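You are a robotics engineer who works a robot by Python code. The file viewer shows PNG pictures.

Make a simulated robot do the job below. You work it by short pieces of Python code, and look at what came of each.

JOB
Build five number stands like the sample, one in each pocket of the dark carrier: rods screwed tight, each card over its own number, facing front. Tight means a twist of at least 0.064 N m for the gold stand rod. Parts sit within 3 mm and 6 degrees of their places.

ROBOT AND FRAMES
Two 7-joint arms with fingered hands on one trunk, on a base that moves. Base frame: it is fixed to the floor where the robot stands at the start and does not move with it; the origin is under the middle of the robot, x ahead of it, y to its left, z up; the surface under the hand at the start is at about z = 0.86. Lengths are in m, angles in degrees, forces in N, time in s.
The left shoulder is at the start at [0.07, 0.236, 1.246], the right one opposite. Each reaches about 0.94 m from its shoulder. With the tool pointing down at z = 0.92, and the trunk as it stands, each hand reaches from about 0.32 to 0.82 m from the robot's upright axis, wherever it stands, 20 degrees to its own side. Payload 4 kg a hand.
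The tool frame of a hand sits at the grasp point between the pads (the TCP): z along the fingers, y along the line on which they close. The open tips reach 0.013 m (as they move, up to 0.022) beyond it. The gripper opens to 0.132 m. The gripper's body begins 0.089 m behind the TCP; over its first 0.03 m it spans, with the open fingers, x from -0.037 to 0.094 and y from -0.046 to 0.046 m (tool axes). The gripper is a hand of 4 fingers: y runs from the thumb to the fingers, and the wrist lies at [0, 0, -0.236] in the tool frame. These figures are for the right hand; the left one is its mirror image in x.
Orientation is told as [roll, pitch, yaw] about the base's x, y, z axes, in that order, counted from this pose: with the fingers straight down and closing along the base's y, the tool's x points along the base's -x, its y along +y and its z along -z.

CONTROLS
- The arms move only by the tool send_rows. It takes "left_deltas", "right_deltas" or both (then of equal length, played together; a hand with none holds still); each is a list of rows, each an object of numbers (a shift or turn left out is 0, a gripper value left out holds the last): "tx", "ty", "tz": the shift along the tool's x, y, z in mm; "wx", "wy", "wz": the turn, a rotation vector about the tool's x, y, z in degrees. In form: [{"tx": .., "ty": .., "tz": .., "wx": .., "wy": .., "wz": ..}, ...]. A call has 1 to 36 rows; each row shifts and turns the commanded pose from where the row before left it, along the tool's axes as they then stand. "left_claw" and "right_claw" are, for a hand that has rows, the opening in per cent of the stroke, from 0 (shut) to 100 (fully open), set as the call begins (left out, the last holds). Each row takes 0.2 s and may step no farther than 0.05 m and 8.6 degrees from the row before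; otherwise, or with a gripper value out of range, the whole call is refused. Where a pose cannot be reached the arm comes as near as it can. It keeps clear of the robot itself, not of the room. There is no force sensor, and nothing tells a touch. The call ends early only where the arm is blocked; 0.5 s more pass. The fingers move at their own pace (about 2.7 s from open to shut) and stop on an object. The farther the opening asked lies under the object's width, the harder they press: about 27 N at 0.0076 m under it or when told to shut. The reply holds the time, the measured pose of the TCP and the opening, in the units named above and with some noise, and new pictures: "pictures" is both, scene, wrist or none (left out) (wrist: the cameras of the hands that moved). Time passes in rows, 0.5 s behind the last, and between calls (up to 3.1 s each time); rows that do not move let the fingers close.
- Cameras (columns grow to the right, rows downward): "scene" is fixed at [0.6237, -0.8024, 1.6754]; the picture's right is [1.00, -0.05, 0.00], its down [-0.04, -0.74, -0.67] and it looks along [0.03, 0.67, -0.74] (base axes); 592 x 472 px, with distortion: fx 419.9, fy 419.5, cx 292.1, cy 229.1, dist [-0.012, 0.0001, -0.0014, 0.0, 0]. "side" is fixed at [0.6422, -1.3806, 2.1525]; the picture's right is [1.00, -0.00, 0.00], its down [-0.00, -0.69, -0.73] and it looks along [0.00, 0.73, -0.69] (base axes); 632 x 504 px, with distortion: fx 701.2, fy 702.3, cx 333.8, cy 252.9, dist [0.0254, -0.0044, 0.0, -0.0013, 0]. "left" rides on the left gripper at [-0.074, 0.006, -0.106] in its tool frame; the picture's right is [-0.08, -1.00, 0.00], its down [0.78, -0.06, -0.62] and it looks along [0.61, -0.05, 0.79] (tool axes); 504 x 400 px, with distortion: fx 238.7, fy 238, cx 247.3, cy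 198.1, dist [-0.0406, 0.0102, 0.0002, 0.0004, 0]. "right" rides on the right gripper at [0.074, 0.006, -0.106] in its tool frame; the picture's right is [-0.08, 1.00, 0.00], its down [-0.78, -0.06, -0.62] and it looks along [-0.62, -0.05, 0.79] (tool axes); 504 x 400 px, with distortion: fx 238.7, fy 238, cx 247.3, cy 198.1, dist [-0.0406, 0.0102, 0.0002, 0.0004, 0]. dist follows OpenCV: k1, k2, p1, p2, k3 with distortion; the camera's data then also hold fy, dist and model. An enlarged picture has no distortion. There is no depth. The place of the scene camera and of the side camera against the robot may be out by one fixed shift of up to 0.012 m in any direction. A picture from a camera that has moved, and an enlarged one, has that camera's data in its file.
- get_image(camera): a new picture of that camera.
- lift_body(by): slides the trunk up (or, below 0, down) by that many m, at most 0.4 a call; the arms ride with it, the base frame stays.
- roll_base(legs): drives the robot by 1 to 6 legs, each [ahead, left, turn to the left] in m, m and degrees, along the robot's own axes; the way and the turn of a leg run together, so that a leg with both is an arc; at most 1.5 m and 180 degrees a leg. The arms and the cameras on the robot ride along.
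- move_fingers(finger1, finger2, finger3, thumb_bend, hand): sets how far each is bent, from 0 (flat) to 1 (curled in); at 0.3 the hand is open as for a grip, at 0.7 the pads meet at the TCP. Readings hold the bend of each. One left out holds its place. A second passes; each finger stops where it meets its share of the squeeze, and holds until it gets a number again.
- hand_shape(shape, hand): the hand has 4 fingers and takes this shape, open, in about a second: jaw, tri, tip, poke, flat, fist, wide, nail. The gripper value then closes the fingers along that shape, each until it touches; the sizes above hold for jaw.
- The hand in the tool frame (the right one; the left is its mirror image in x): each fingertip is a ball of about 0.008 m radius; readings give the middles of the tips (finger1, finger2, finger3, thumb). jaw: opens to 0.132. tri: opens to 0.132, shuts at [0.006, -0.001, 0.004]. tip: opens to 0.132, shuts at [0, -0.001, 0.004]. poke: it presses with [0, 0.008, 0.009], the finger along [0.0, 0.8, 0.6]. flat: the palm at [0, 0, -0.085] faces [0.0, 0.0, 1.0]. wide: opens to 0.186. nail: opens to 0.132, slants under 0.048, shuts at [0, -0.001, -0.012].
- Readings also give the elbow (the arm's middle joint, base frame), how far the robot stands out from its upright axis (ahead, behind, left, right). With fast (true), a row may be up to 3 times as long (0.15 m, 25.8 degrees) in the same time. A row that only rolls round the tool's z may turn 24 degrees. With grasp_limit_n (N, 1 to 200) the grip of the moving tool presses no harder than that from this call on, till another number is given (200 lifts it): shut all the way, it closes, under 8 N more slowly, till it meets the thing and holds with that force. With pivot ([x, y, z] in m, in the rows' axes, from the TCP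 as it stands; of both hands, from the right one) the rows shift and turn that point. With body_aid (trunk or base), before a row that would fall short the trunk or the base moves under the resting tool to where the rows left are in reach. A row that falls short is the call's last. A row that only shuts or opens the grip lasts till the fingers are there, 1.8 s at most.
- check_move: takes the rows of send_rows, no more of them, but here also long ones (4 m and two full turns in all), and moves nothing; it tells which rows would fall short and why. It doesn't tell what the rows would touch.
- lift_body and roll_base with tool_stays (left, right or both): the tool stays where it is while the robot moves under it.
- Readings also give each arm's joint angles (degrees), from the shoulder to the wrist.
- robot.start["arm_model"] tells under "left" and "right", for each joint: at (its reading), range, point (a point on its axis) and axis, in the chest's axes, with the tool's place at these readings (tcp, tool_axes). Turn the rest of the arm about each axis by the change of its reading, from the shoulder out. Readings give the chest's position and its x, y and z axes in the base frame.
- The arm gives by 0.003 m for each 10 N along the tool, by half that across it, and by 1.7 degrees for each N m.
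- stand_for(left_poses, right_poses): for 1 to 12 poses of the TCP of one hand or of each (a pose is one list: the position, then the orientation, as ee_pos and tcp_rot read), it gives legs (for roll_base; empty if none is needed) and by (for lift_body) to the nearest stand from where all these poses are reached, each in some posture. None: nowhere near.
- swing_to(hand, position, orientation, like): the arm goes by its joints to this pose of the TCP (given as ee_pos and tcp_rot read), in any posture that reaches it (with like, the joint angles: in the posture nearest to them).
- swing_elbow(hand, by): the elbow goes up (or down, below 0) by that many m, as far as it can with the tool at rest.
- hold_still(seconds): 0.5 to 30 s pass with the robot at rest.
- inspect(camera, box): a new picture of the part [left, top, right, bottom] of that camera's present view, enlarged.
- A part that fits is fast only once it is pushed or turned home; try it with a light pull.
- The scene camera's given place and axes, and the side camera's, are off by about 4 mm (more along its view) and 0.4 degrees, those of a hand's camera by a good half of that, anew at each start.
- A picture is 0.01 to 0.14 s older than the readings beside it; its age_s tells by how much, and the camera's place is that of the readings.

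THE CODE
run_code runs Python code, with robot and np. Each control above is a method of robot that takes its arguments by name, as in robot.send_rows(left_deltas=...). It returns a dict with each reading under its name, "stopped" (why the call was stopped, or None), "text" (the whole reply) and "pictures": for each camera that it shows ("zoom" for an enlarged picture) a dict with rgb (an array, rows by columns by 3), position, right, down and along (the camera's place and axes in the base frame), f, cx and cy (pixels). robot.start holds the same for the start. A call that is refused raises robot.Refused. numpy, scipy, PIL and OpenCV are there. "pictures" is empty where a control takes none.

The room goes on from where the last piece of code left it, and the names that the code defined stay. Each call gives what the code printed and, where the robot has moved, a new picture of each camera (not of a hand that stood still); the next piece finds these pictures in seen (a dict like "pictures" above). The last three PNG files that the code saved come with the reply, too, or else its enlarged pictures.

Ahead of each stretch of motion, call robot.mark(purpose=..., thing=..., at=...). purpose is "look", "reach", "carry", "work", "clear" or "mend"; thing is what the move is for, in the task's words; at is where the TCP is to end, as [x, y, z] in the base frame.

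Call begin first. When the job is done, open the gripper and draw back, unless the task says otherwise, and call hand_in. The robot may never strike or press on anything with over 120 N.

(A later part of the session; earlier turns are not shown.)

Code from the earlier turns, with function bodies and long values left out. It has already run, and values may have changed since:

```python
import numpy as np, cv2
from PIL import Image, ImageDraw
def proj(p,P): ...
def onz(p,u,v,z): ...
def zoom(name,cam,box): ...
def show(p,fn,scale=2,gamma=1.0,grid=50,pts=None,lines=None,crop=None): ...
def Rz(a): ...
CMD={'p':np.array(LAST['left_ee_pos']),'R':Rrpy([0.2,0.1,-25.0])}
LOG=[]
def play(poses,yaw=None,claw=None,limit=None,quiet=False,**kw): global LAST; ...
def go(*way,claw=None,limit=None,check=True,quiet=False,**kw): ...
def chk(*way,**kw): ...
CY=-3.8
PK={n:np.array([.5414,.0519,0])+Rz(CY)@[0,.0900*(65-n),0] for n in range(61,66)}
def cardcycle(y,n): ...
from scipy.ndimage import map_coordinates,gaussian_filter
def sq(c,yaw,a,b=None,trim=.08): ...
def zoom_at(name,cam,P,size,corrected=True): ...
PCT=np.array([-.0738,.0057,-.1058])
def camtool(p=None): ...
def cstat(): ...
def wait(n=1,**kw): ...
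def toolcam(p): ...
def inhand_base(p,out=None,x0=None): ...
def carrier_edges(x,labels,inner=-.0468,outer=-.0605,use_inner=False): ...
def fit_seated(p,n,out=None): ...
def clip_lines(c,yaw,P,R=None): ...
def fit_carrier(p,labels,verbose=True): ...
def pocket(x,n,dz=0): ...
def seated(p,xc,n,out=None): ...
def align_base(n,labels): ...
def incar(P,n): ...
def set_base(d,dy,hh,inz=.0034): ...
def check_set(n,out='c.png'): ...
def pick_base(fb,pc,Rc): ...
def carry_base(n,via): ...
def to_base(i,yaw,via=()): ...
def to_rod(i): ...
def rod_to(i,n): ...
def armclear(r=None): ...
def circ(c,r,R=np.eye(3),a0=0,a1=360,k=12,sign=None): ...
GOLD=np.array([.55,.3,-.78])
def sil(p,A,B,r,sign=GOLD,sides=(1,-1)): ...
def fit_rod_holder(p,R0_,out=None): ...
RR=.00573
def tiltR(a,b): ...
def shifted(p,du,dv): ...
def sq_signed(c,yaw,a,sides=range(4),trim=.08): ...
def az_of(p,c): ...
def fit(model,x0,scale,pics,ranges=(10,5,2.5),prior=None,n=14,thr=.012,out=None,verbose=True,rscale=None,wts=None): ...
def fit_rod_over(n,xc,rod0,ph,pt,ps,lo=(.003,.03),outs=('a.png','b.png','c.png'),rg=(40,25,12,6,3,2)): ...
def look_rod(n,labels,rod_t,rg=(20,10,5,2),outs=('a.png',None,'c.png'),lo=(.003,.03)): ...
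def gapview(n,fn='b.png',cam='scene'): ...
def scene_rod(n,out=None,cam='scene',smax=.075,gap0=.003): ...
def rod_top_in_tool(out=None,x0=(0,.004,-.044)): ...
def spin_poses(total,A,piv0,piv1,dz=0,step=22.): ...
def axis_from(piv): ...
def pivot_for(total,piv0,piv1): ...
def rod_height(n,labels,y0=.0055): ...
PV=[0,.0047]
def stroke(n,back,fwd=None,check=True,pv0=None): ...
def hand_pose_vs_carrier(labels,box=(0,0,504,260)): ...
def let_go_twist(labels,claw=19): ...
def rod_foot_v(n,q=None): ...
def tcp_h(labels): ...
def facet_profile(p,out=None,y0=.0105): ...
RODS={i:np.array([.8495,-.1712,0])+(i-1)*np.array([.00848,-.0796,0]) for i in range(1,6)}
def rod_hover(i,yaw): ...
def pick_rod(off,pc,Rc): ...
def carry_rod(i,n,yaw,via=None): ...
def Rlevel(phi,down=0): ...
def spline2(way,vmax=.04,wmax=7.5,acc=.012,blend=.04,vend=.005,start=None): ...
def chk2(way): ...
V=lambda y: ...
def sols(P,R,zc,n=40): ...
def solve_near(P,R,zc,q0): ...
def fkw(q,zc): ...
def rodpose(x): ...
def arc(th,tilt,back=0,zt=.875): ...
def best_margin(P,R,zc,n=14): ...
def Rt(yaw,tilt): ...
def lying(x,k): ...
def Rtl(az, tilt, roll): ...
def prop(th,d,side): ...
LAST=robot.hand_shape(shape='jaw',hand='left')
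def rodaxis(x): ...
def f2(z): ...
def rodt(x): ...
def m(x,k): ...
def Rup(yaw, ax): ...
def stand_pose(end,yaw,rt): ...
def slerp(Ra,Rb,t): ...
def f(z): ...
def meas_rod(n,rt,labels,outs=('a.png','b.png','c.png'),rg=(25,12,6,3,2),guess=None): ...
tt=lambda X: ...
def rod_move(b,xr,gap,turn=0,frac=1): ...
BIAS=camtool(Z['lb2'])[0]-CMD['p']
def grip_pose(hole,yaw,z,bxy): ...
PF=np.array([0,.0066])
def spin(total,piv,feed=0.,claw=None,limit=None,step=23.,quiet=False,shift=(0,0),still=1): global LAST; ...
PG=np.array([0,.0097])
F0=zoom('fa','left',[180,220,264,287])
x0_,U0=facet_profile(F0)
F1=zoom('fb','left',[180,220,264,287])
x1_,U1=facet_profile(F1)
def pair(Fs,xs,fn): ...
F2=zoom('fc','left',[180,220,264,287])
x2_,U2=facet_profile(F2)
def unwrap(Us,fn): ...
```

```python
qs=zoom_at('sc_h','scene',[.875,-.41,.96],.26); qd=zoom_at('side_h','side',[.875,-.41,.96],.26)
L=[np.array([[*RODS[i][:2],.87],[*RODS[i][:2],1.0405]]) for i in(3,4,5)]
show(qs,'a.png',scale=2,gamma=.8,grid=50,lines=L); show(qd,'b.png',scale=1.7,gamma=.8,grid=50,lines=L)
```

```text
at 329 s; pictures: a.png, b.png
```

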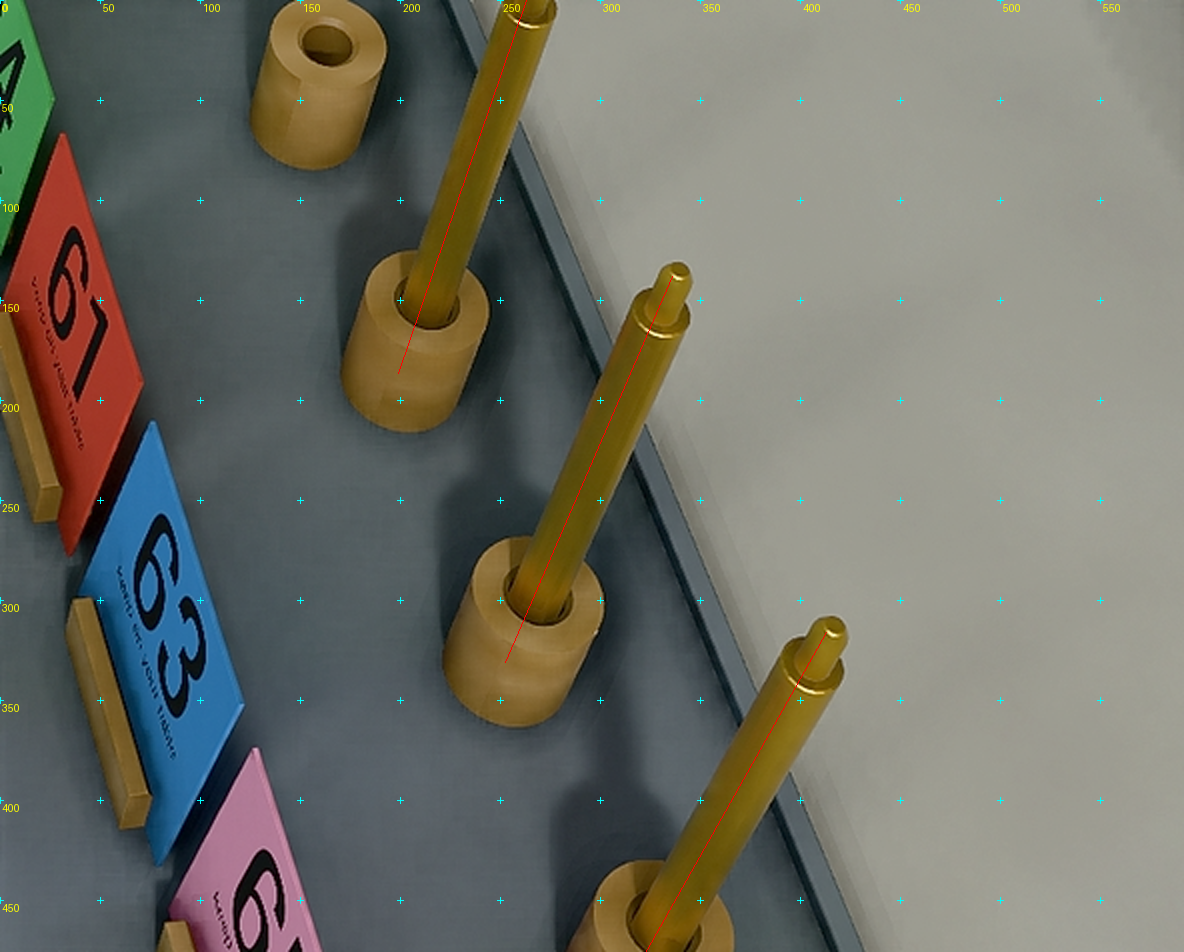

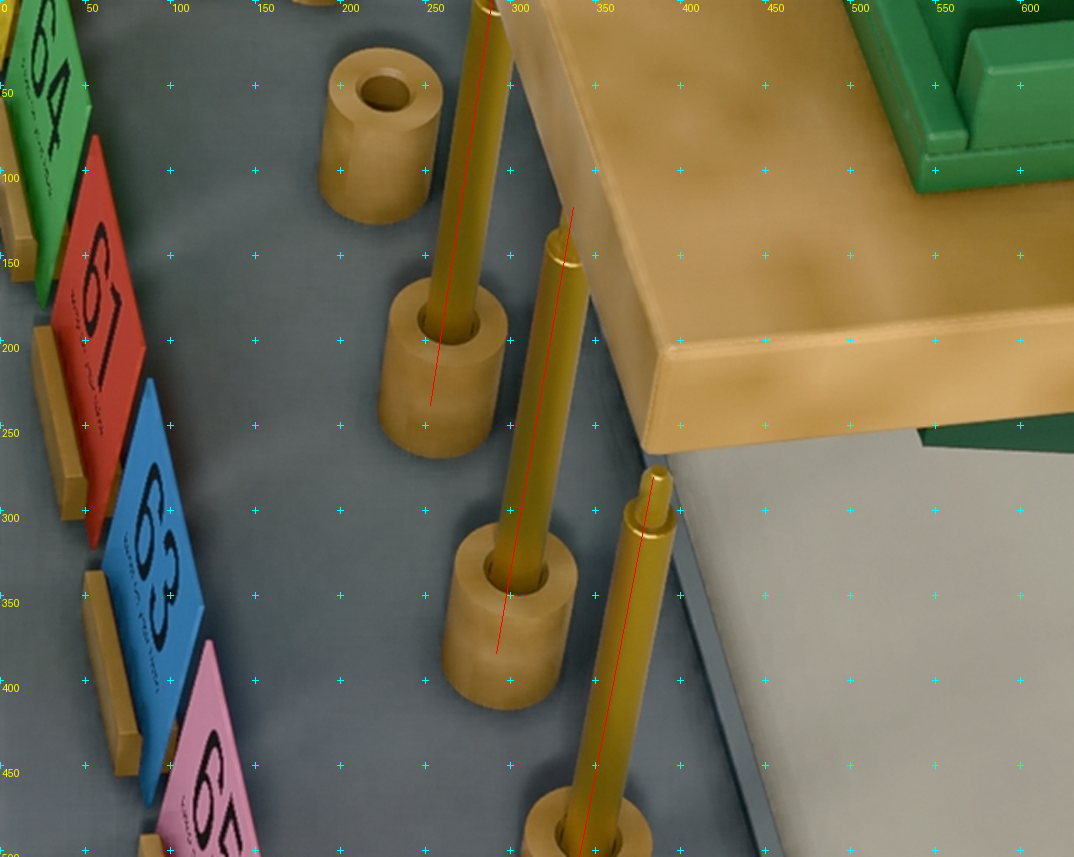

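```python
RODS[3]=np.array([.8677,-.3297,0]); RODS[4]=np.array([.8761,-.4093,0]); RODS[5]=np.array([.8846,-.4889,0])
P=CMD['p'].copy(); y0=CMD['yaw']; print(P,y0)
yP=186; H3=rod_hover(3,yP)
way=[([P[0],P[1],1.082],y0+5),([.565,.22,1.075],y0+35),([.58,.03,1.03],y0+85),([.64,-.2,1.035],y0+135),([.76,-.305,1.069],yP-8),(H3,yP)]
print(chk(*way,blend=.03))
for yE in(330,345,360):
    back=[(H3-[0,0,.089],yP),(H3+[0,0,.008],yP),([.735,-.31,1.077],yP+25),([.63,-.18,1.045],yP+60),([.565,0.03,1.04],yP+110),([PK[63][0],PK[63][1]-.01,1.03],yE),([*PK[63][:2],1.0],yE)]
    print(yE,chk(*way,*back,blend=.03))
```

```text
[0.5597 0.3116 0.9962] 3
(28, 'every row is in reach')
330 (25, 'every row is in reach')
345 (26, 'every row is in reach')
360 (27, 'left hand would fall short: row 26, 27 (row 26: joint 5, 7 at its end (1 is at the shoulder); short by 0.044 m and 15.0 degrees; another posture of the arm reaches the last pose; with body_aid the robot looks for a place from which the rows are in reach)')
at 329 s; pictures: scene, side
```

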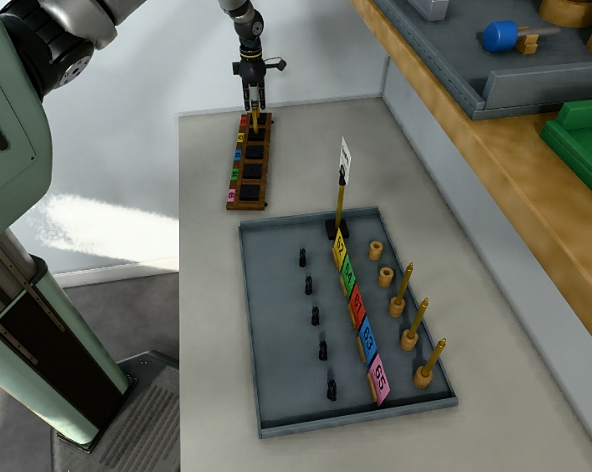

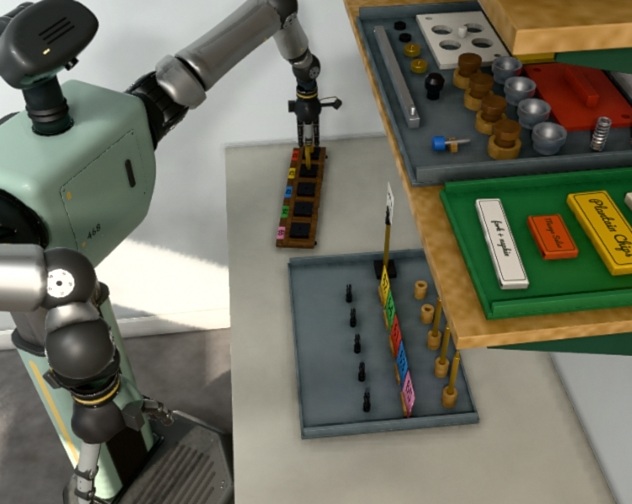

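```python
robot.mark(purpose='clear',thing='gold stand rod',at=[.56,.32,1.09])
wait(1,claw=27,quiet=True); print(LAST['left_fingertips']); scene_rod(62)
Pc=CMD['p']+CMD['R']@[0,.008,0]
robot.mark(purpose='reach',thing='gold stand rod',at=[*RODS[3][:2],.98])
way=[([Pc[0],Pc[1],1.012],y0),([Pc[0],Pc[1],1.098],y0+8),([.565,.22,1.08],y0+40),([.58,.03,1.03],y0+88),([.64,-.2,1.035],y0+135),([.76,-.305,1.069],yP-8),(H3,yP)]
go(*way,blend=.02,vend=.005); pc,Rc=cstat(); armclear()
p=zoom('lr','left',[140,60,360,235]); xh=fit_rod_holder(p,RODS[3],out='a.png'); print(xh); pc,Rc=camtool(p); print('rod in tool',Rc.T@(np.r_[xh[:2],pc[2]]-pc))
```

```text
[[-0.023, 0.0245, 0.0058], [-0.0002, 0.037, 0.0042], [0.0232, 0.0256, 0.0053], [0.0002, -0.0268, 0.0029]]
stand 62 base xy mm [-0.2 -3.3] yaw -5.4 | rod dx 0.51 gap 1.0 lean x 0.26
t 340.9 pos [ 0.872  -0.3251  1.0686] rot [-0.2, 0.3, -174.3] err mm [ 4.7  0.6 -0.4] deg [ 0.23 -0.28 -0.3 ] gap 0.0356 
  q [98.7, 23.5, -122.4, 45.3, -74.2, 25.5, 54.0] elbow [0.6171, -0.1849, 1.4316] chest z 1.3985 stopped None
  cam-derived tcp [ 0.8718 -0.3277  1.0671] err mm [ 4.5 -1.9 -1.9] deg [ 0.16 -0.05 -0.03]
  elbow [ 0.617 -0.187  1.431] j5 [ 0.843 -0.347  1.377] axis to shelf 0.09
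  fit: n [(94, 96)] median px [np.float64(0.3)]
[ 0.867  -0.3319  0.0057  0.015  -0.    ]
rod in tool [-0.0052  0.0037 -0.    ]
at 341 s; pictures: scene, left, side, a.png
```

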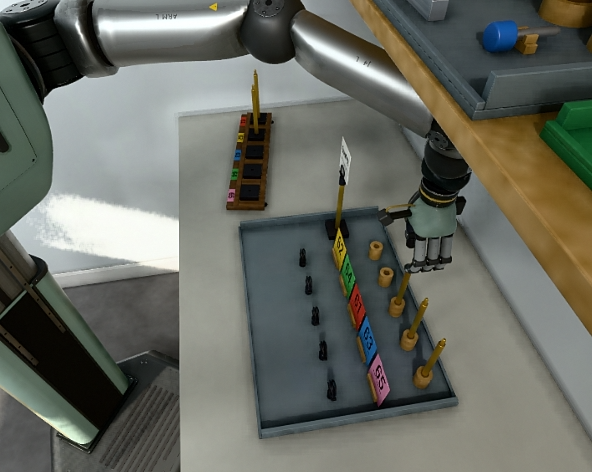

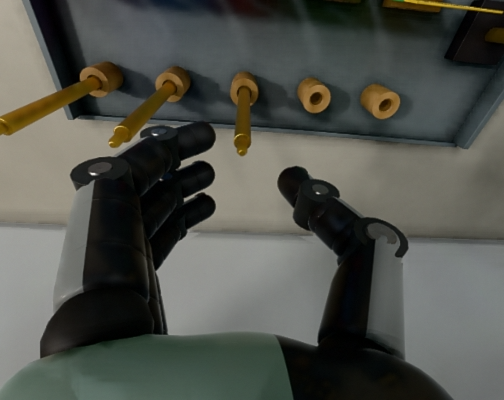

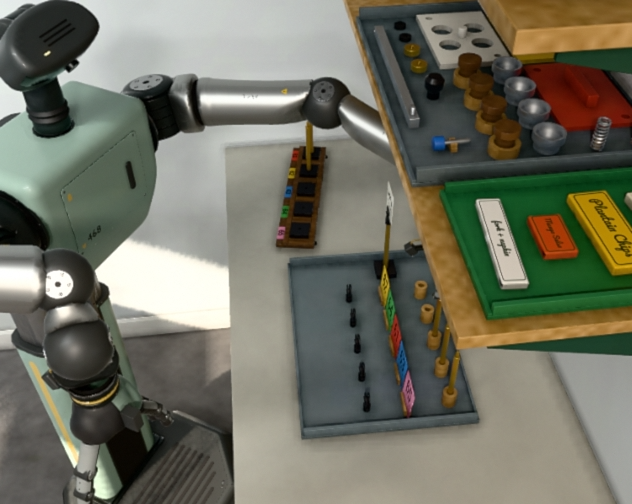

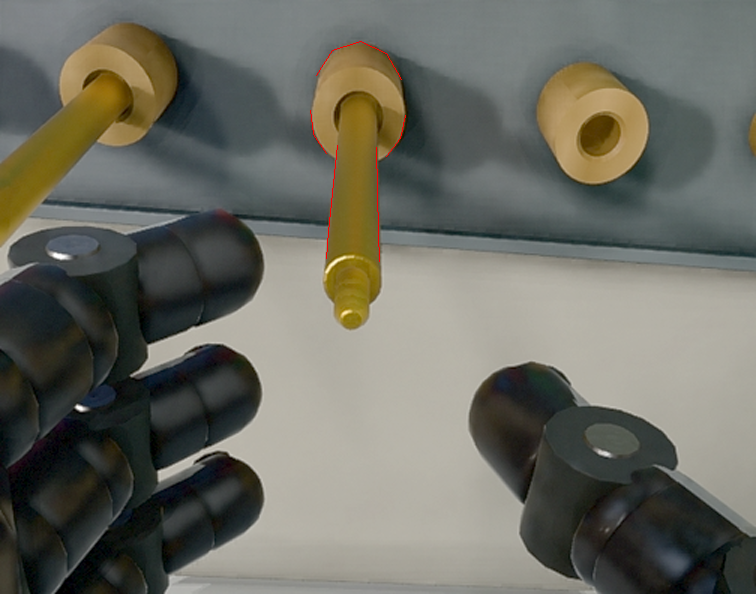

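```python
tip=onz(p,234,212.7,1.0405); print('tip',tip,Rc.T@(tip-pc)); ptop=p; obs_top=(234,212.7)
off=Rc.T@(np.r_[(xh[:2]+tip[:2])/2,pc[2]]-pc); print(off)
dxy=(Rc@[off[0],off[1]-.0040,0])[:2]; P=CMD['p']+[*dxy,0]; dz=pc[2]-.981
go((P-[0,0,.022],yP),(P-[0,0,dz],yP),vmax=.03,acc=.01,vend=.004,blend=.015,claw=22); pc,Rc=cstat()
p=zoom('lr','left',[130,50,370,240]); xh2=fit_rod_holder(p,RODS[3],out='a.png'); pc,Rc=camtool(p); print(xh2,'rod in tool',Rc.T@(np.r_[xh2[:2],pc[2]]-pc))
print(rod_top_in_tool(out='b.png',x0=(0,.004,-.044)))
pz=zoom_at('sc_h','scene',[*RODS[3][:2],.98],.1); show(pz,'c.png',scale=1.7,gamma=.7,grid=50)
```

```text
tip [ 0.8671 -0.3319  1.0405] [-0.0052  0.0038  0.0266]
[-0.0052  0.0037 -0.    ]
t 342.6 pos [ 0.8662 -0.3261  0.983 ] rot [-0.2, 0.2, -174.3] err mm [ 4.1 -0.1  0.1] deg [ 0.22 -0.18 -0.3 ] gap 0.0295 
  q [90.2, 22.1, -123.7, 42.5, -65.9, 23.9, 56.4] elbow [0.6161, -0.191, 1.3882] chest z 1.4001 stopped None
  cam-derived tcp [ 0.8647 -0.327   0.9819] err mm [ 2.6 -1.  -1. ] deg [ 0.21 -0.14 -0.17]
  fit: n [(96, 96)] median px [np.float64(0.34)]
[ 0.8661 -0.3307  0.0056  0.0149 -0.    ] rod in tool [ 0.001   0.0038 -0.    ]
[ 0.0007  0.0037 -0.0415 -0.1332]
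at 343 s; pictures: scene, left, side, a.png, b.png, c.png
```

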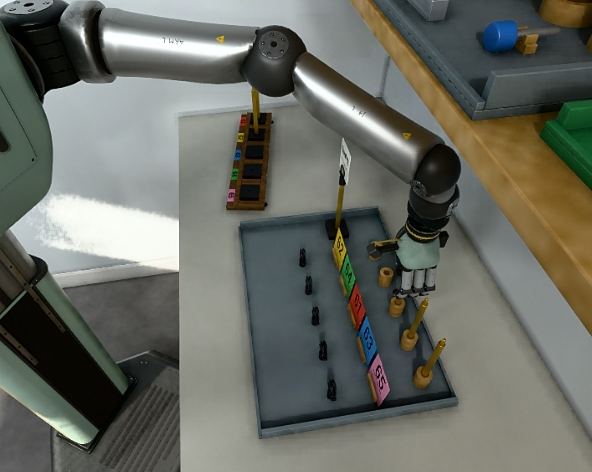

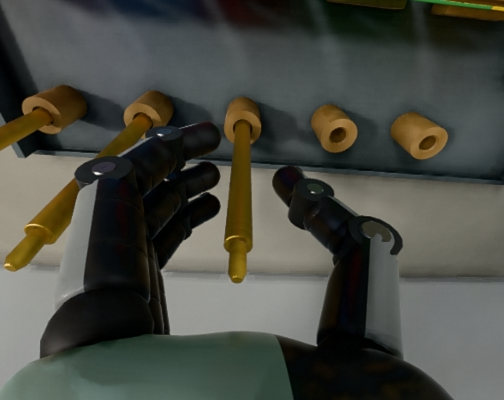

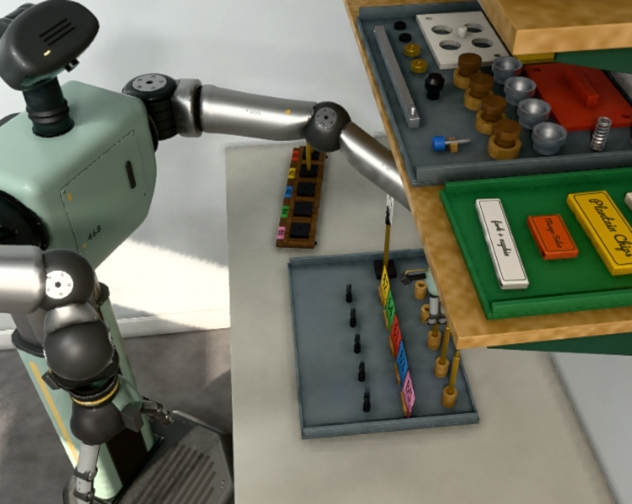

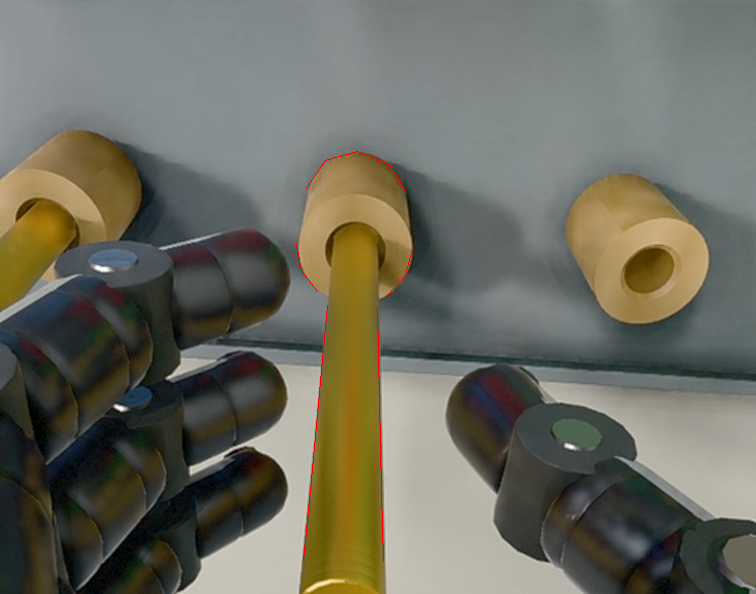

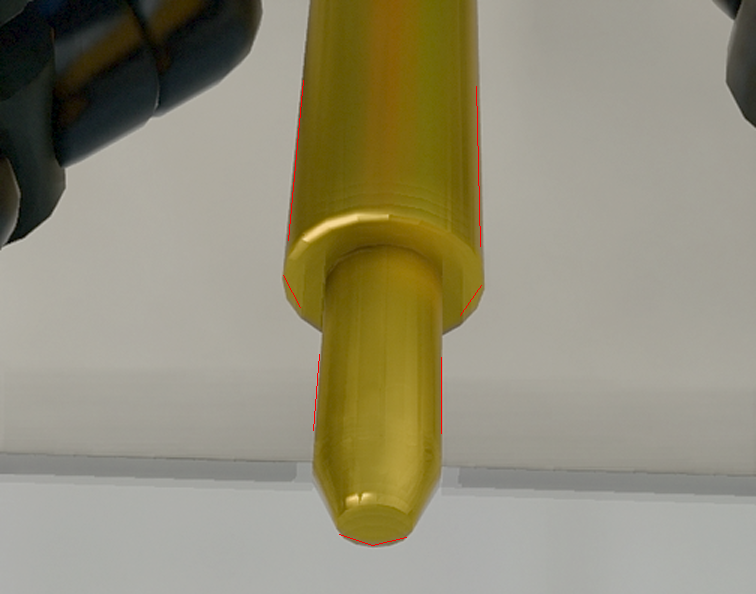

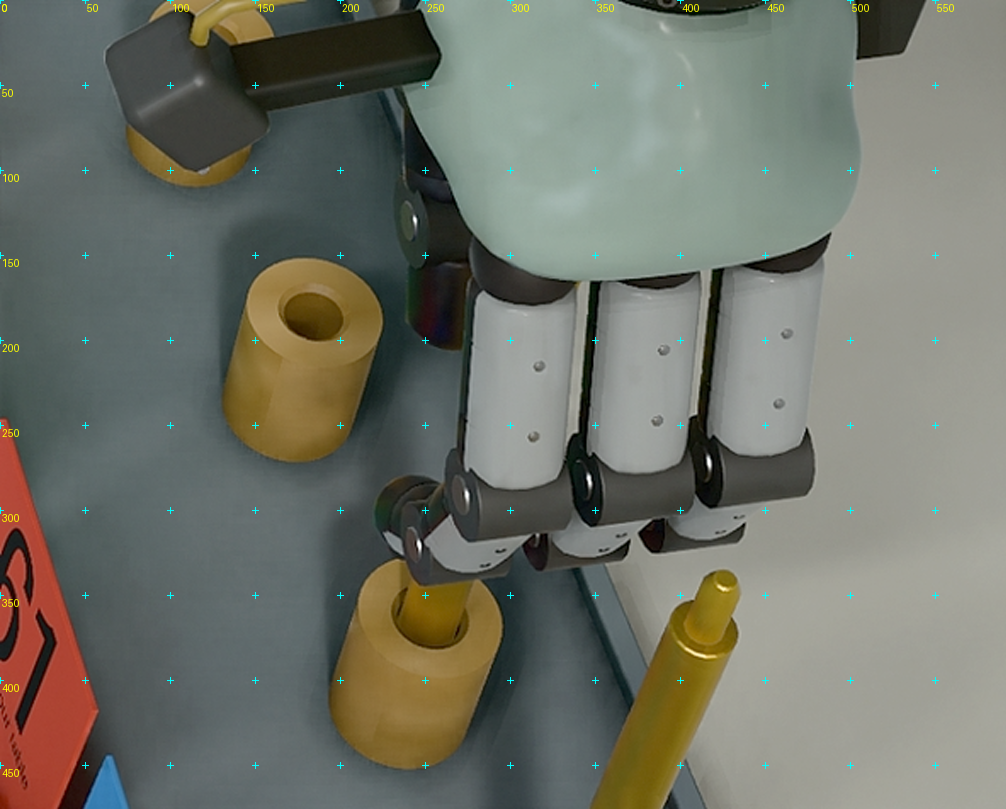

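```python
wait(2,claw=0,limit=14); t=np.array(LAST['left_fingertips']); print(t,np.linalg.norm(t[1]-t[3]))
print(rod_top_in_tool(out='b.png',x0=(0,.004,-.042)))
```

```text
t 344.3 pos [ 0.8662 -0.3261  0.9831] rot [-0.2, 0.2, -174.3] err mm [ 4.1 -0.1  0.2] deg [ 0.22 -0.18 -0.3 ] gap 0.0033 
  q [90.3, 22.1, -123.6, 42.5, -65.9, 23.9, 56.4] elbow [0.6161, -0.191, 1.3882] chest z 1.4001 stopped None
[[-0.0231  0.0051  0.0044]
 [ 0.0003  0.0162  0.0051]
 [ 0.0236  0.0036  0.0041]
 [ 0.0006 -0.0086  0.0029]] 0.02489919677419334
[ 0.0008  0.0038 -0.0417  0.382 ]
at 344 s; pictures: scene, left, side, b.png
```

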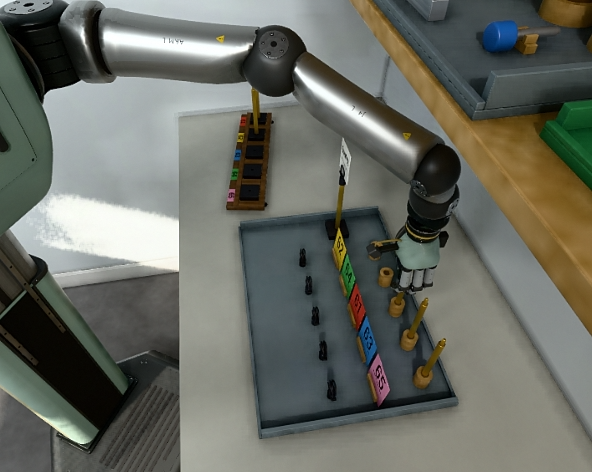

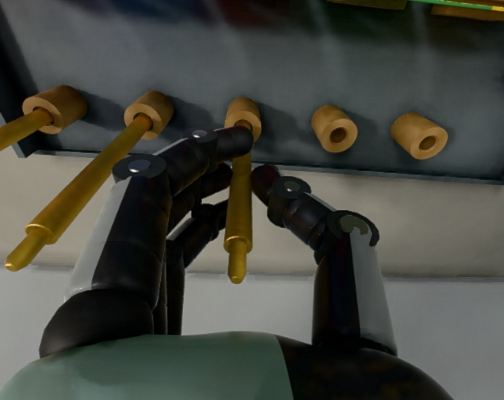

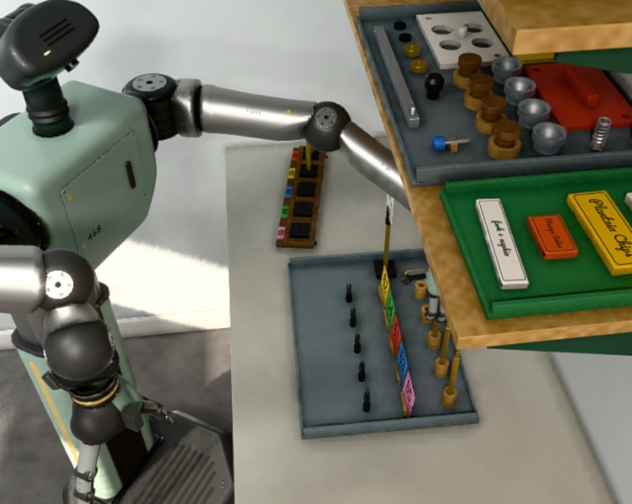

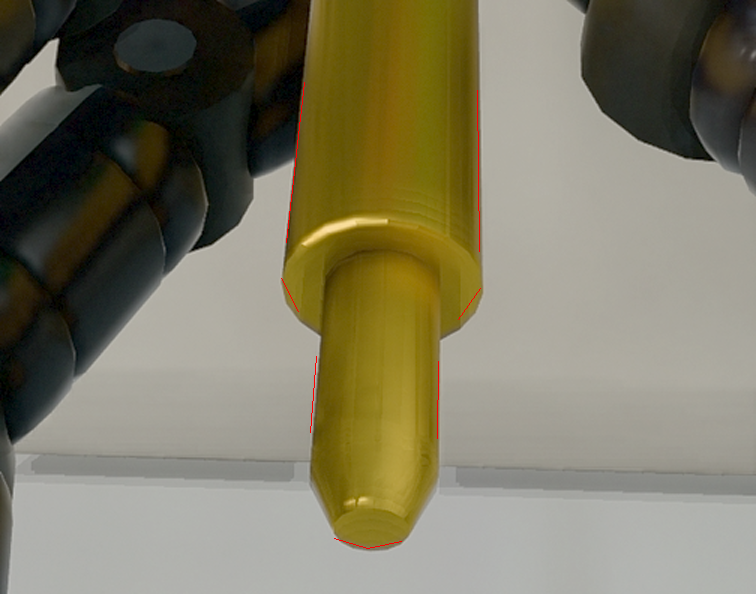

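```python
robot.mark(purpose='carry',thing='gold stand rod',at=[*PK[63][:2],1.005])
P=CMD['p'].copy(); go(([P[0]-.0005,P[1],1.079],yP),vmax=.025,acc=.007,vend=.008); t=np.array(LAST['left_fingertips']); print(t,np.linalg.norm(t[1]-t[3]))
print(rod_top_in_tool(out='b.png',x0=(0,.004,-.042)))
pz=zoom_at('sc_h','scene',[*RODS[3][:2],1.0],.15); show(pz,'c.png',scale=1.5,gamma=.7,grid=50)
```

```text
t 346.2 pos [ 0.863  -0.326   1.0786] rot [-0.2, 0.2, -174.3] err mm [ 1.4 -0.  -0.4] deg [ 0.22 -0.18 -0.3 ] gap 0.0027 
  q [100.2, 25.7, -120.6, 50.1, -75.3, 23.4, 55.9] elbow [0.6149, -0.1719, 1.4416] chest z 1.4001 stopped None
[[-0.0234  0.001   0.0018]
 [-0.0004  0.0171  0.0065]
 [ 0.0222  0.0002  0.0018]
 [ 0.0005 -0.0068  0.0016]] 0.024413725647676146
[-0.0001  0.0065 -0.0383  0.153 ]
at 346 s; pictures: scene, left, side, b.png, c.png
```

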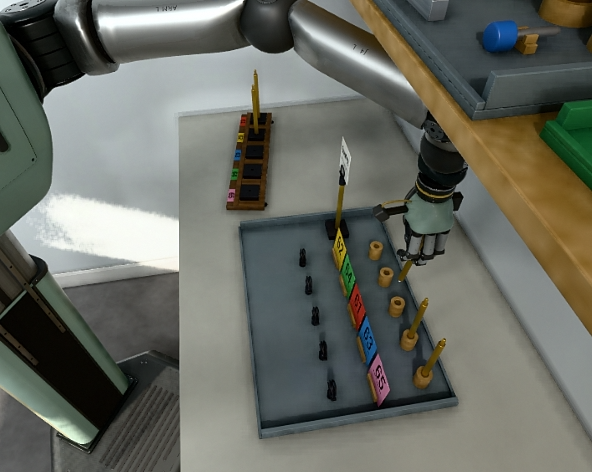

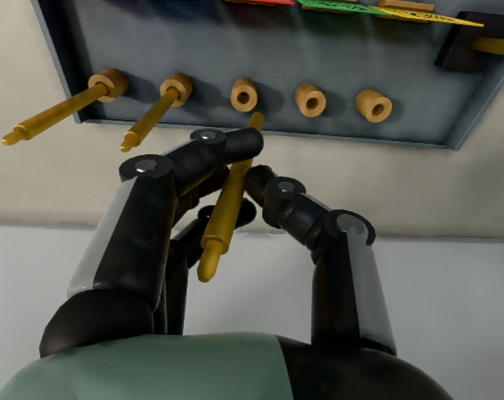

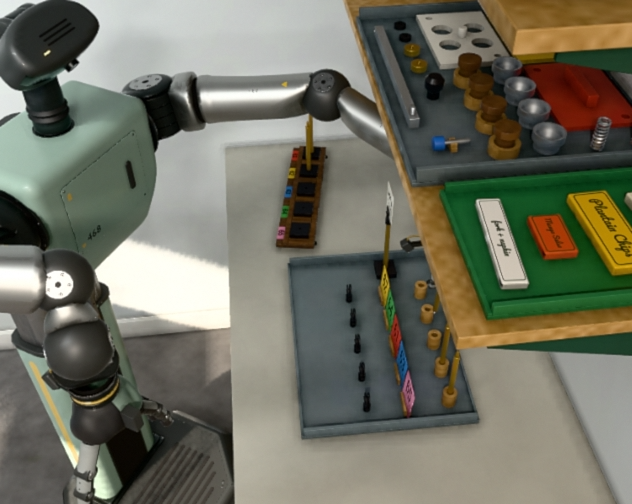

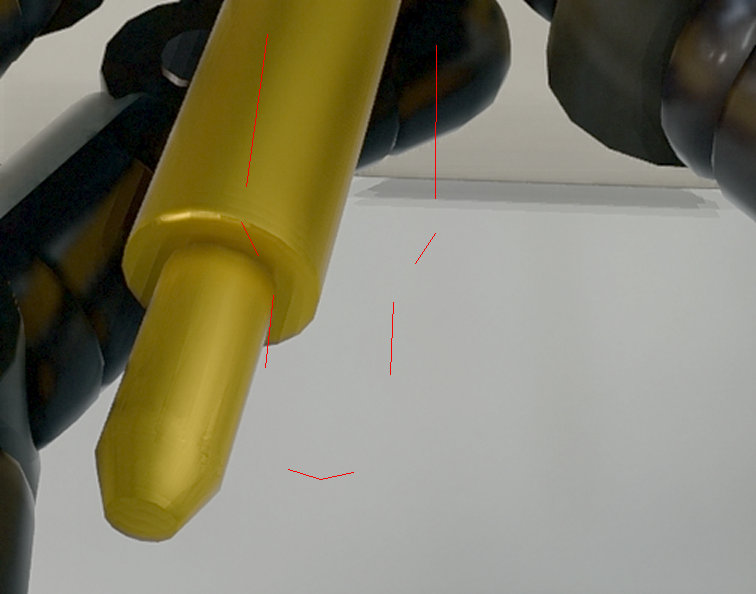

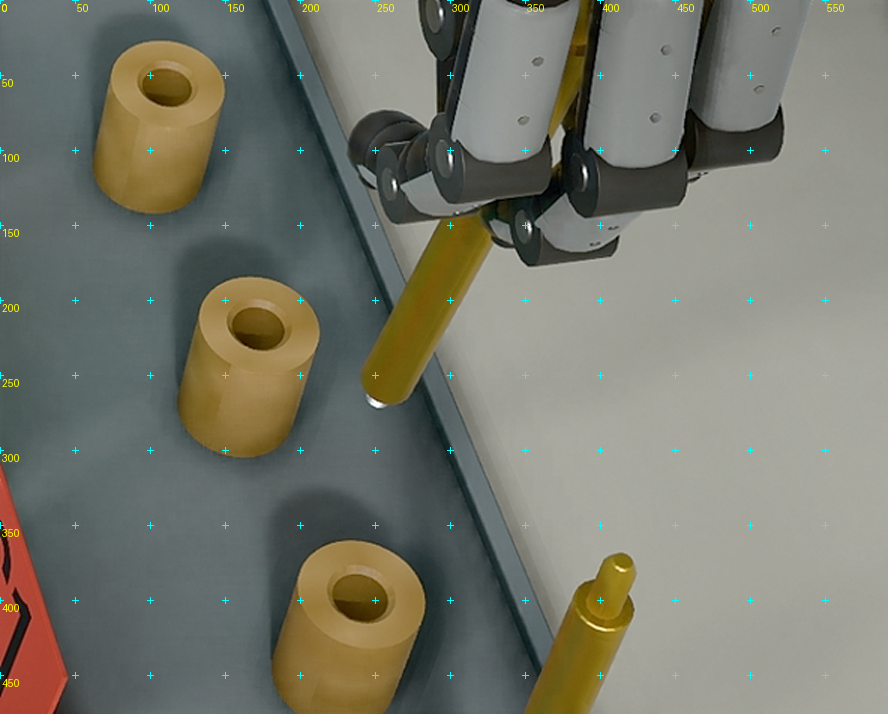

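```python
def rod_in_hand(o0=(0,.012,-.04),ty0=8,out='b.png'):
    """rod pose in the tool frame from the hand camera alone; returns (lower end, direction to peg)"""
    pl=zoom('lw','left',[120,90,370,290]); q=toolcam(pl); im=pl['rgb'].astype(float); g=((im[...,0]+im[...,1])/2-im[...,2])/(im.sum(2)/3+15)
    best=None
    for ty in np.arange(-6,27,1.):
        for y in np.arange(.002,.011,.0005):
            a=np.array([0,np.sin(np.radians(ty)),-np.cos(np.radians(ty))]); o=np.array([0,y,.0045]); ss=np.r_[np.arange(.012,.06,.003),np.arange(-.1,-.075,.002)]
            P=o+ss[:,None]*a; sc=0
            for dy,w in((-.003,1),(0,1),(.003,1)):
                uv=proj(q,P+[0,dy,0]); sc+=w*np.clip(map_coordinates(g,[uv[:,1],uv[:,0]],order=1),0,1).mean()
            if best is None or sc>best[0]: best=(sc,ty,y)
    _,ty,y=best; a=np.array([0,np.sin(np.radians(ty)),-np.cos(np.radians(ty))]); o=np.array([0,y,.0045])+a*.0465
    def m(x,k):
        a=np.array([np.tan(np.radians(x[3])),np.tan(np.radians(x[4])),-1.]); a/=np.linalg.norm(a); o=np.array([x[0],x[1],.0045])+a*x[2]; at=lambda s:o+a*(s-.15)
        v=PCT-o; v-=a*(v@a); v/=np.linalg.norm(v); Rr=np.c_[v,np.cross(a,v),a]; m.res=(at(0),a)
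        return q,sil(q,at(.002),at(.02),RR)+sil(q,at(.118),at(.148),RR)+sil(q,at(.155),at(.161),.0034)+circ(at(.0002),RR,Rr,-60,60,3,GOLD)+circ(at(.1662),.0021,Rr,130,230,2,GOLD)
    x=fit(m,[0,y,.0465,0,ty],[.001]*3+[1,1],[pl],ranges=(10,5,2),prior=[.0003,.01,.002,3,10],n=8,out=out); m(x,0)
    print('pinch x,y',(x[:2]*1000).round(1),'to shoulder',round(x[2]*1000,1),'lean',x[3:].round(1)); return m.res
rod_t=rod_in_hand(); print(rod_t)
def carry_way(n,yE,rt,lead):
    Hh=np.r_[PK[n][:2]+[-.0005,0],.8935+.0095+.008]; Ph,Rh=stand_pose(Hh,yE,rt)
    return [(np.array(P),slerp(V(y),Rup(y,rt[1]),w)) for P,y,w in lead]+[(Ph+[0,-.012,.012],Rup(yE-4,rt[1])),(Ph,Rh)]
way=carry_way(63,340,rod_t,[([.735,-.31,1.079],yP+25,0),([.63,-.18,1.05],yP+60,.2),([.565,.03,1.042],yP+108,.7)])
poses=spline2(way,vmax=.042,wmax=8,acc=.01,blend=.03,vend=.004); print(len(poses),chk2(poses))
print([(P+R@(rod_t[0]-rod_t[1]*.0095)).round(3).tolist() for P,R in poses])
```

```text
fit: n [(88, 88)] median px [np.float64(0.35)]
pinch x,y [0.2 6. ] to shoulder 47.2 lean [-0.1  8.3]
(array([ 0.0003, -0.0089,  0.1062]), array([-0.0015,  0.1448, -0.9895]))
24 every row is in reach
[[0.851, -0.315, 0.963], [0.832, -0.312, 0.963], [0.804, -0.309, 0.963], [0.766, -0.305, 0.963], [0.73, -0.295, 0.962], [0.704, -0.271, 0.956], [0.681, -0.244, 0.95], [0.658, -0.217, 0.944], [0.635, -0.19, 0.937], [0.619, -0.159, 0.934], [0.609, -0.127, 0.932], [0.6, -0.094, 0.931], [0.591, -0.062, 0.93], [0.583, -0.029, 0.928], [0.573, 0.004, 0.927], [0.566, 0.038, 0.925], [0.564, 0.073, 0.923], [0.561, 0.107, 0.921], [0.559, 0.141, 0.919], [0.557, 0.175, 0.916], [0.555, 0.203, 0.914], [0.553, 0.221, 0.91], [0.553, 0.229, 0.904], [0.553, 0.232, 0.902]]
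at 346 s; pictures: scene, side, b.png
```

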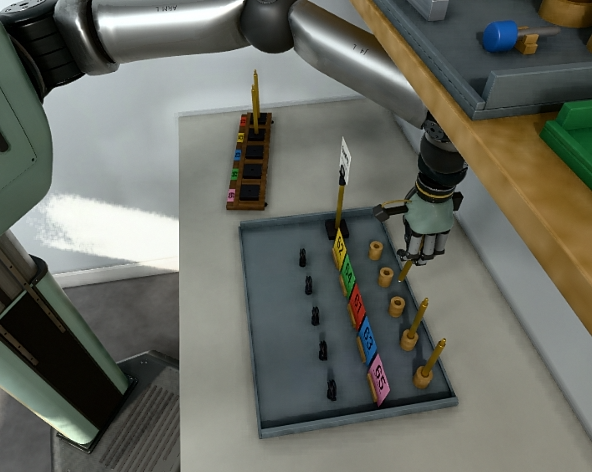

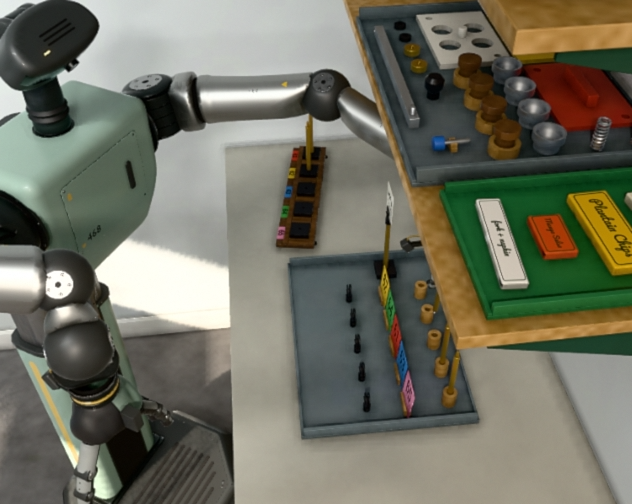

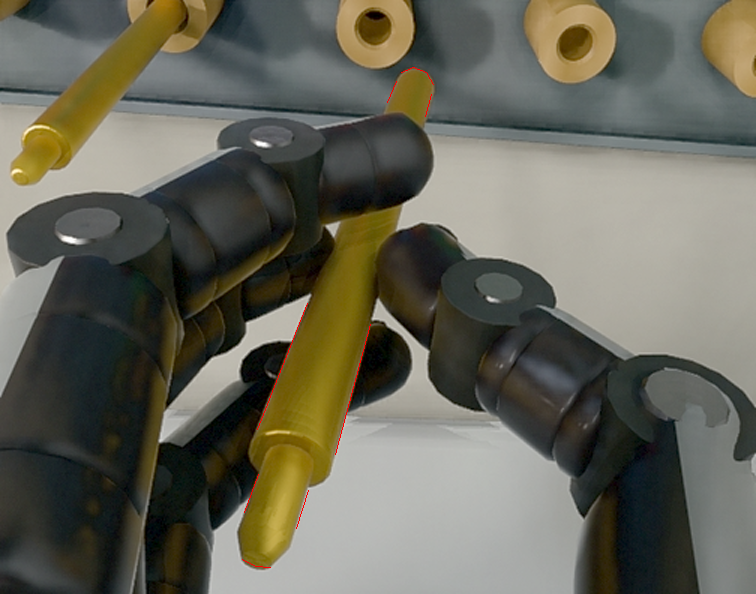

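```python
play(poses,yaw=340); cstat(); print(LAST['left_fingertips'])
rod_t=rod_in_hand(out=None)
b,xr,rod_t=meas_rod(63,rod_t,None,rg=(16,8,4,2))
```

```text
t 351.8 pos [0.5515 0.2267 1.0182] rot [8.6, -0.1, -19.9] err mm [0.8 1.4 0.8] deg [ 0.25 -0.11  0.11] gap 0.0003 
  q [77.2, 120.4, -99.4, 104.1, -66.7, -6.9, 168.5] elbow [0.2713, 0.1971, 1.4332] chest z 1.4043 stopped None
  cam-derived tcp [0.5508 0.2244 1.0183] err mm [ 0.  -0.9  0.9] deg [ 0.06 -0.09  0.2 ]
[[-0.0226, 0.0027, 0.004], [0.0004, 0.0137, 0.006], [0.0232, 0.0024, 0.0037], [0.0007, -0.0101, 0.0039]]
  fit: n [(74, 88)] median px [np.float64(0.29)]
pinch x,y [0.1 3.9] to shoulder 47.4 lean [0.3 0.8]
  fit: n [(30, 56)] median px [np.float64(0.14)]
  fit: n [(34, 42)] median px [np.float64(0.2)]
  fit: n [(49, 56), (10, 48), (40, 48)] median px [np.float64(0.23), np.float64(0.75), np.float64(0.69)]
base [ 0.5536  0.2301  0.8935 -3.9223] shift [-3.   2.5] 
body end from hole mm [ 5.05  9.84 25.07] tilt [ 6.5  -4.94] in tool [ -1.9   2.5 101.2] [ 0.04   0.011 -0.999] at pinch [1.9 3.6 5.5]
at 352 s; pictures: scene, left, side, a.png, b.png, c.png
```

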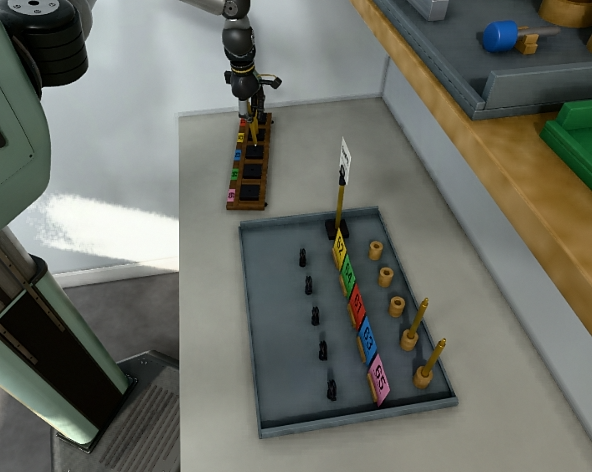

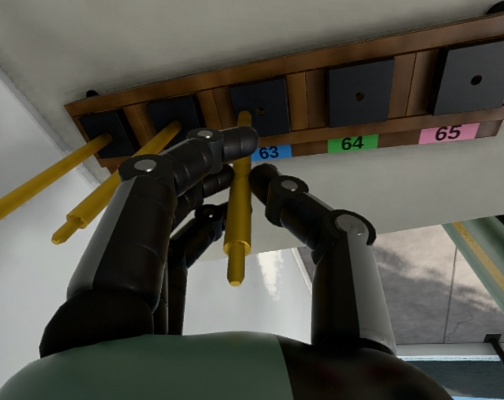

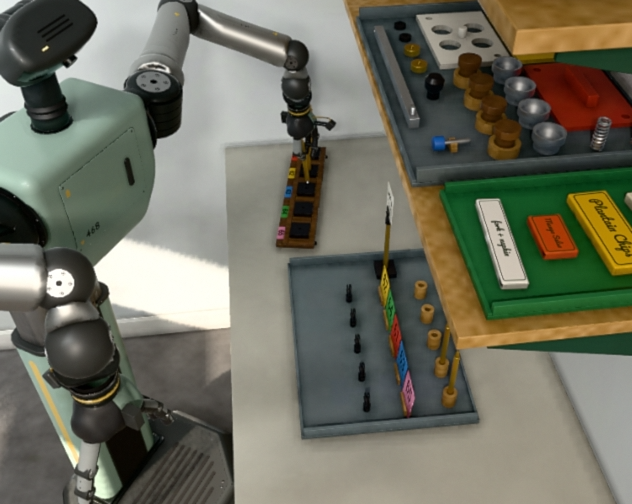

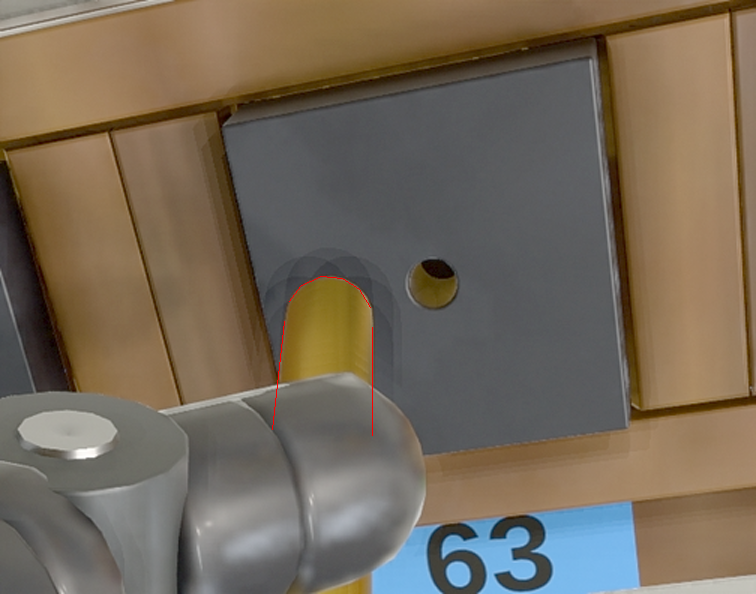

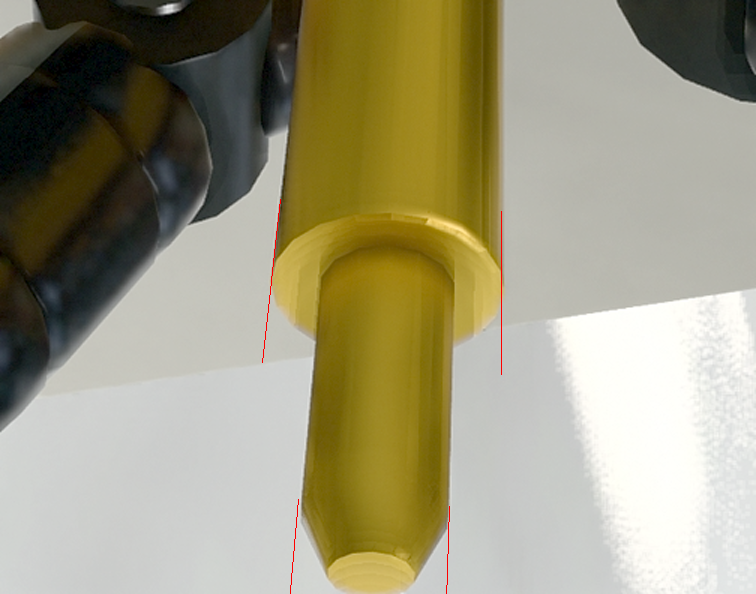

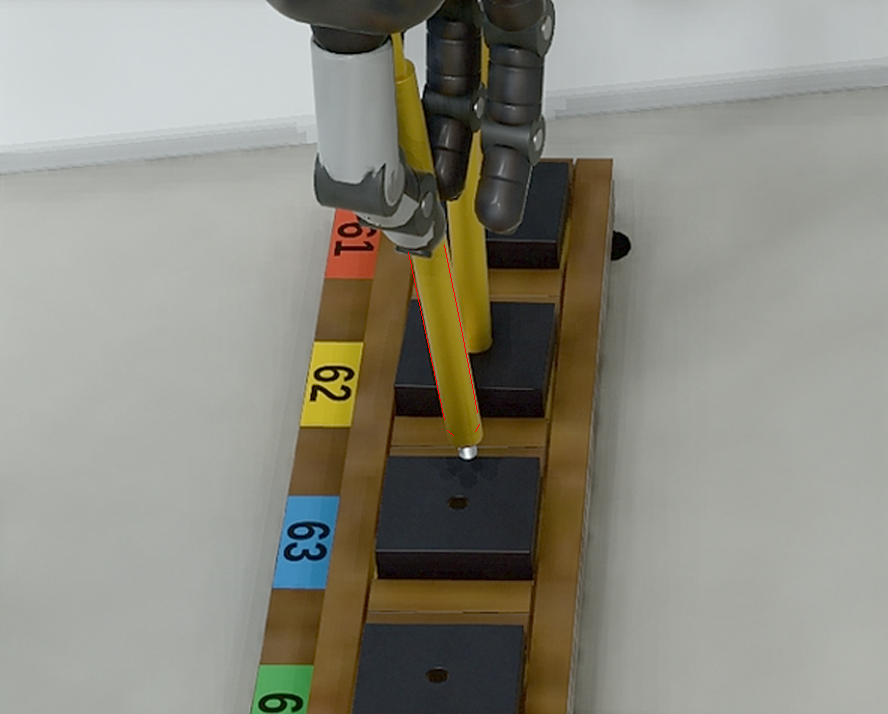

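```python
def meas_rod(n,rt,outs=('a.png',None,'c.png'),rg=(10,5,2.5)):
    pl=robot.get_image(camera='left')['pictures']['left']; pc,Rc=camtool(pl); end=pc+Rc@rt[0]
    u,v=proj(pl,(end+np.r_[PK[n][:2],.8935])/2)[0]; w=110; v=max(v,w*.4)
    ph=zoom('lb2','left',[u-w/2,v-w*.397,u+w/2,v+w*.397]); ps=zoom_at('sc_g','scene',[*PK[n][:2],.95],.1); pc,Rc=camtool(ph)
    b=fit(lambda x,k:(ph,sq_signed(x[:3],x[3],.0508)),[*(PK[n][:2]+pc[:2]-CMD['p'][:2]-[.0003,-.0003]),.8935,CY],[.001]*3+[1],[ph],ranges=(16,6,2),prior=[.004,.004,.00003,3],thr=.008,verbose=False); B=b[:3]
    sh=fit(lambda x,k:(shifted(ps,*x),sq_signed(B,b[3],.0508,sides=(1,3),trim=.15)+[(e[0],e[1],Rz(b[3])@[0,1.,0],np.array([.3,.55,.8])) for e in[sq(B,b[3],.0508)[2]]]),[0,2],[1,1],[ps],ranges=(6,3,2),thr=.005,verbose=False)
    p2=shifted(ps,*sh); ax=Rc@rt[1]; end=pc+Rc@rt[0]; tl=[-np.degrees(np.arcsin(ax[1])),np.degrees(np.arctan2(ax[0],ax[2]))]
    def m(x,k):
        R=tiltR(x[3],x[4]); o=B+x[:3]; at=lambda s:o+R[:,2]*s; p=(ph,p2)[k]
        v=np.array(p['position'])-o; v-=R[:,2]*(v@R[:,2]); v/=np.linalg.norm(v); Ra=np.c_[v,np.cross(R[:,2],v),R[:,2]]
        if k==0: return p,sil(p,at(.002),at(.017),RR)+circ(at(.0002),RR-.0002,Ra,-70,70,5,GOLD)
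        return p,sil(p,at(.002),at(.02),RR)+sil(p,at(.03),at(.07),RR)+circ(at(.0002),RR-.0002,Ra,35,75,2,GOLD)+circ(at(.0002),RR-.0002,Ra,-75,-35,2,GOLD)
    x0=np.r_[end-B,tl]
    x=fit(m,x0,[.001]*3+[1,1],[ph,p2],ranges=rg,n=8,out=[outs[0],outs[2]],rscale=[1,.5],wts=[1,1.5],prior=[.003,.003,.0012,.25,.5],verbose=False)
    print('base',b,'shift',sh.round(1),'\nby hand camera alone',(x0[:3]*1000).round(1),np.round(tl,1),'| both',(x[:3]*1000).round(2),'tilt',x[3:].round(2))
    global BIAS; BIAS=pc-CMD['p']
    return b,x,x0
rod_t=rod_in_hand(out=None,); b,xr,x0=meas_rod(63,rod_t)
P1,R1=rod_move(b,xr,.0135,turn=-4); ps_=spline2([(P1,R1)],vmax=.02,wmax=4,acc=.008,vend=.004); print(chk2(ps_))
robot.mark(purpose='carry',thing='gold stand rod',at=P1.round(3).tolist())
play(ps_,yaw=336); print(LAST['left_fingertips']); rod_t=rod_in_hand(out=None); b,xr,x0=meas_rod(63,rod_t)
```

```text
fit: n [(71, 88)] median px [np.float64(0.34)]
pinch x,y [0.1 3.9] to shoulder 47.4 lean [0.3 0.7]
base [ 0.5536  0.2301  0.8935 -3.9089] shift [-3.   2.5] 
by hand camera alone [ 4.  11.2 19.2] [ 7.1 -3. ] | both [ 3.72 11.12 19.79] tilt [ 7.07 -3.23]
every row is in reach
t 354.0 pos [0.554  0.2272 1.0143] rot [0.7, 0.6, -24.1] err mm [ 1.3 -0.1  1.7] deg [ 0.14  0.02 -0.07] gap 0.0003 
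  q [76.0, 117.4, -97.9, 95.9, -69.3, 3.4, 159.8] elbow [0.2894, 0.1944, 1.4255] chest z 1.3989 stopped None
[[-0.0226, 0.0027, 0.004], [0.0004, 0.0137, 0.006], [0.0232, 0.0024, 0.0037], [0.0007, -0.0101, 0.0039]]
  fit: n [(71, 88)] median px [np.float64(0.35)]
pinch x,y [0.1 3.9] to shoulder 47.5 lean [0.4 0.5]
base [ 0.5567  0.2302  0.8935 -3.8054] shift [-1.   2.9] 
by hand camera alone [-1.7 -0.1 13.6] [0.4 0.1] | both [-1.63 -0.21 14.8 ] tilt [ 0.49 -0.98]
at 354 s; pictures: scene, left, side, a.png, c.png
```

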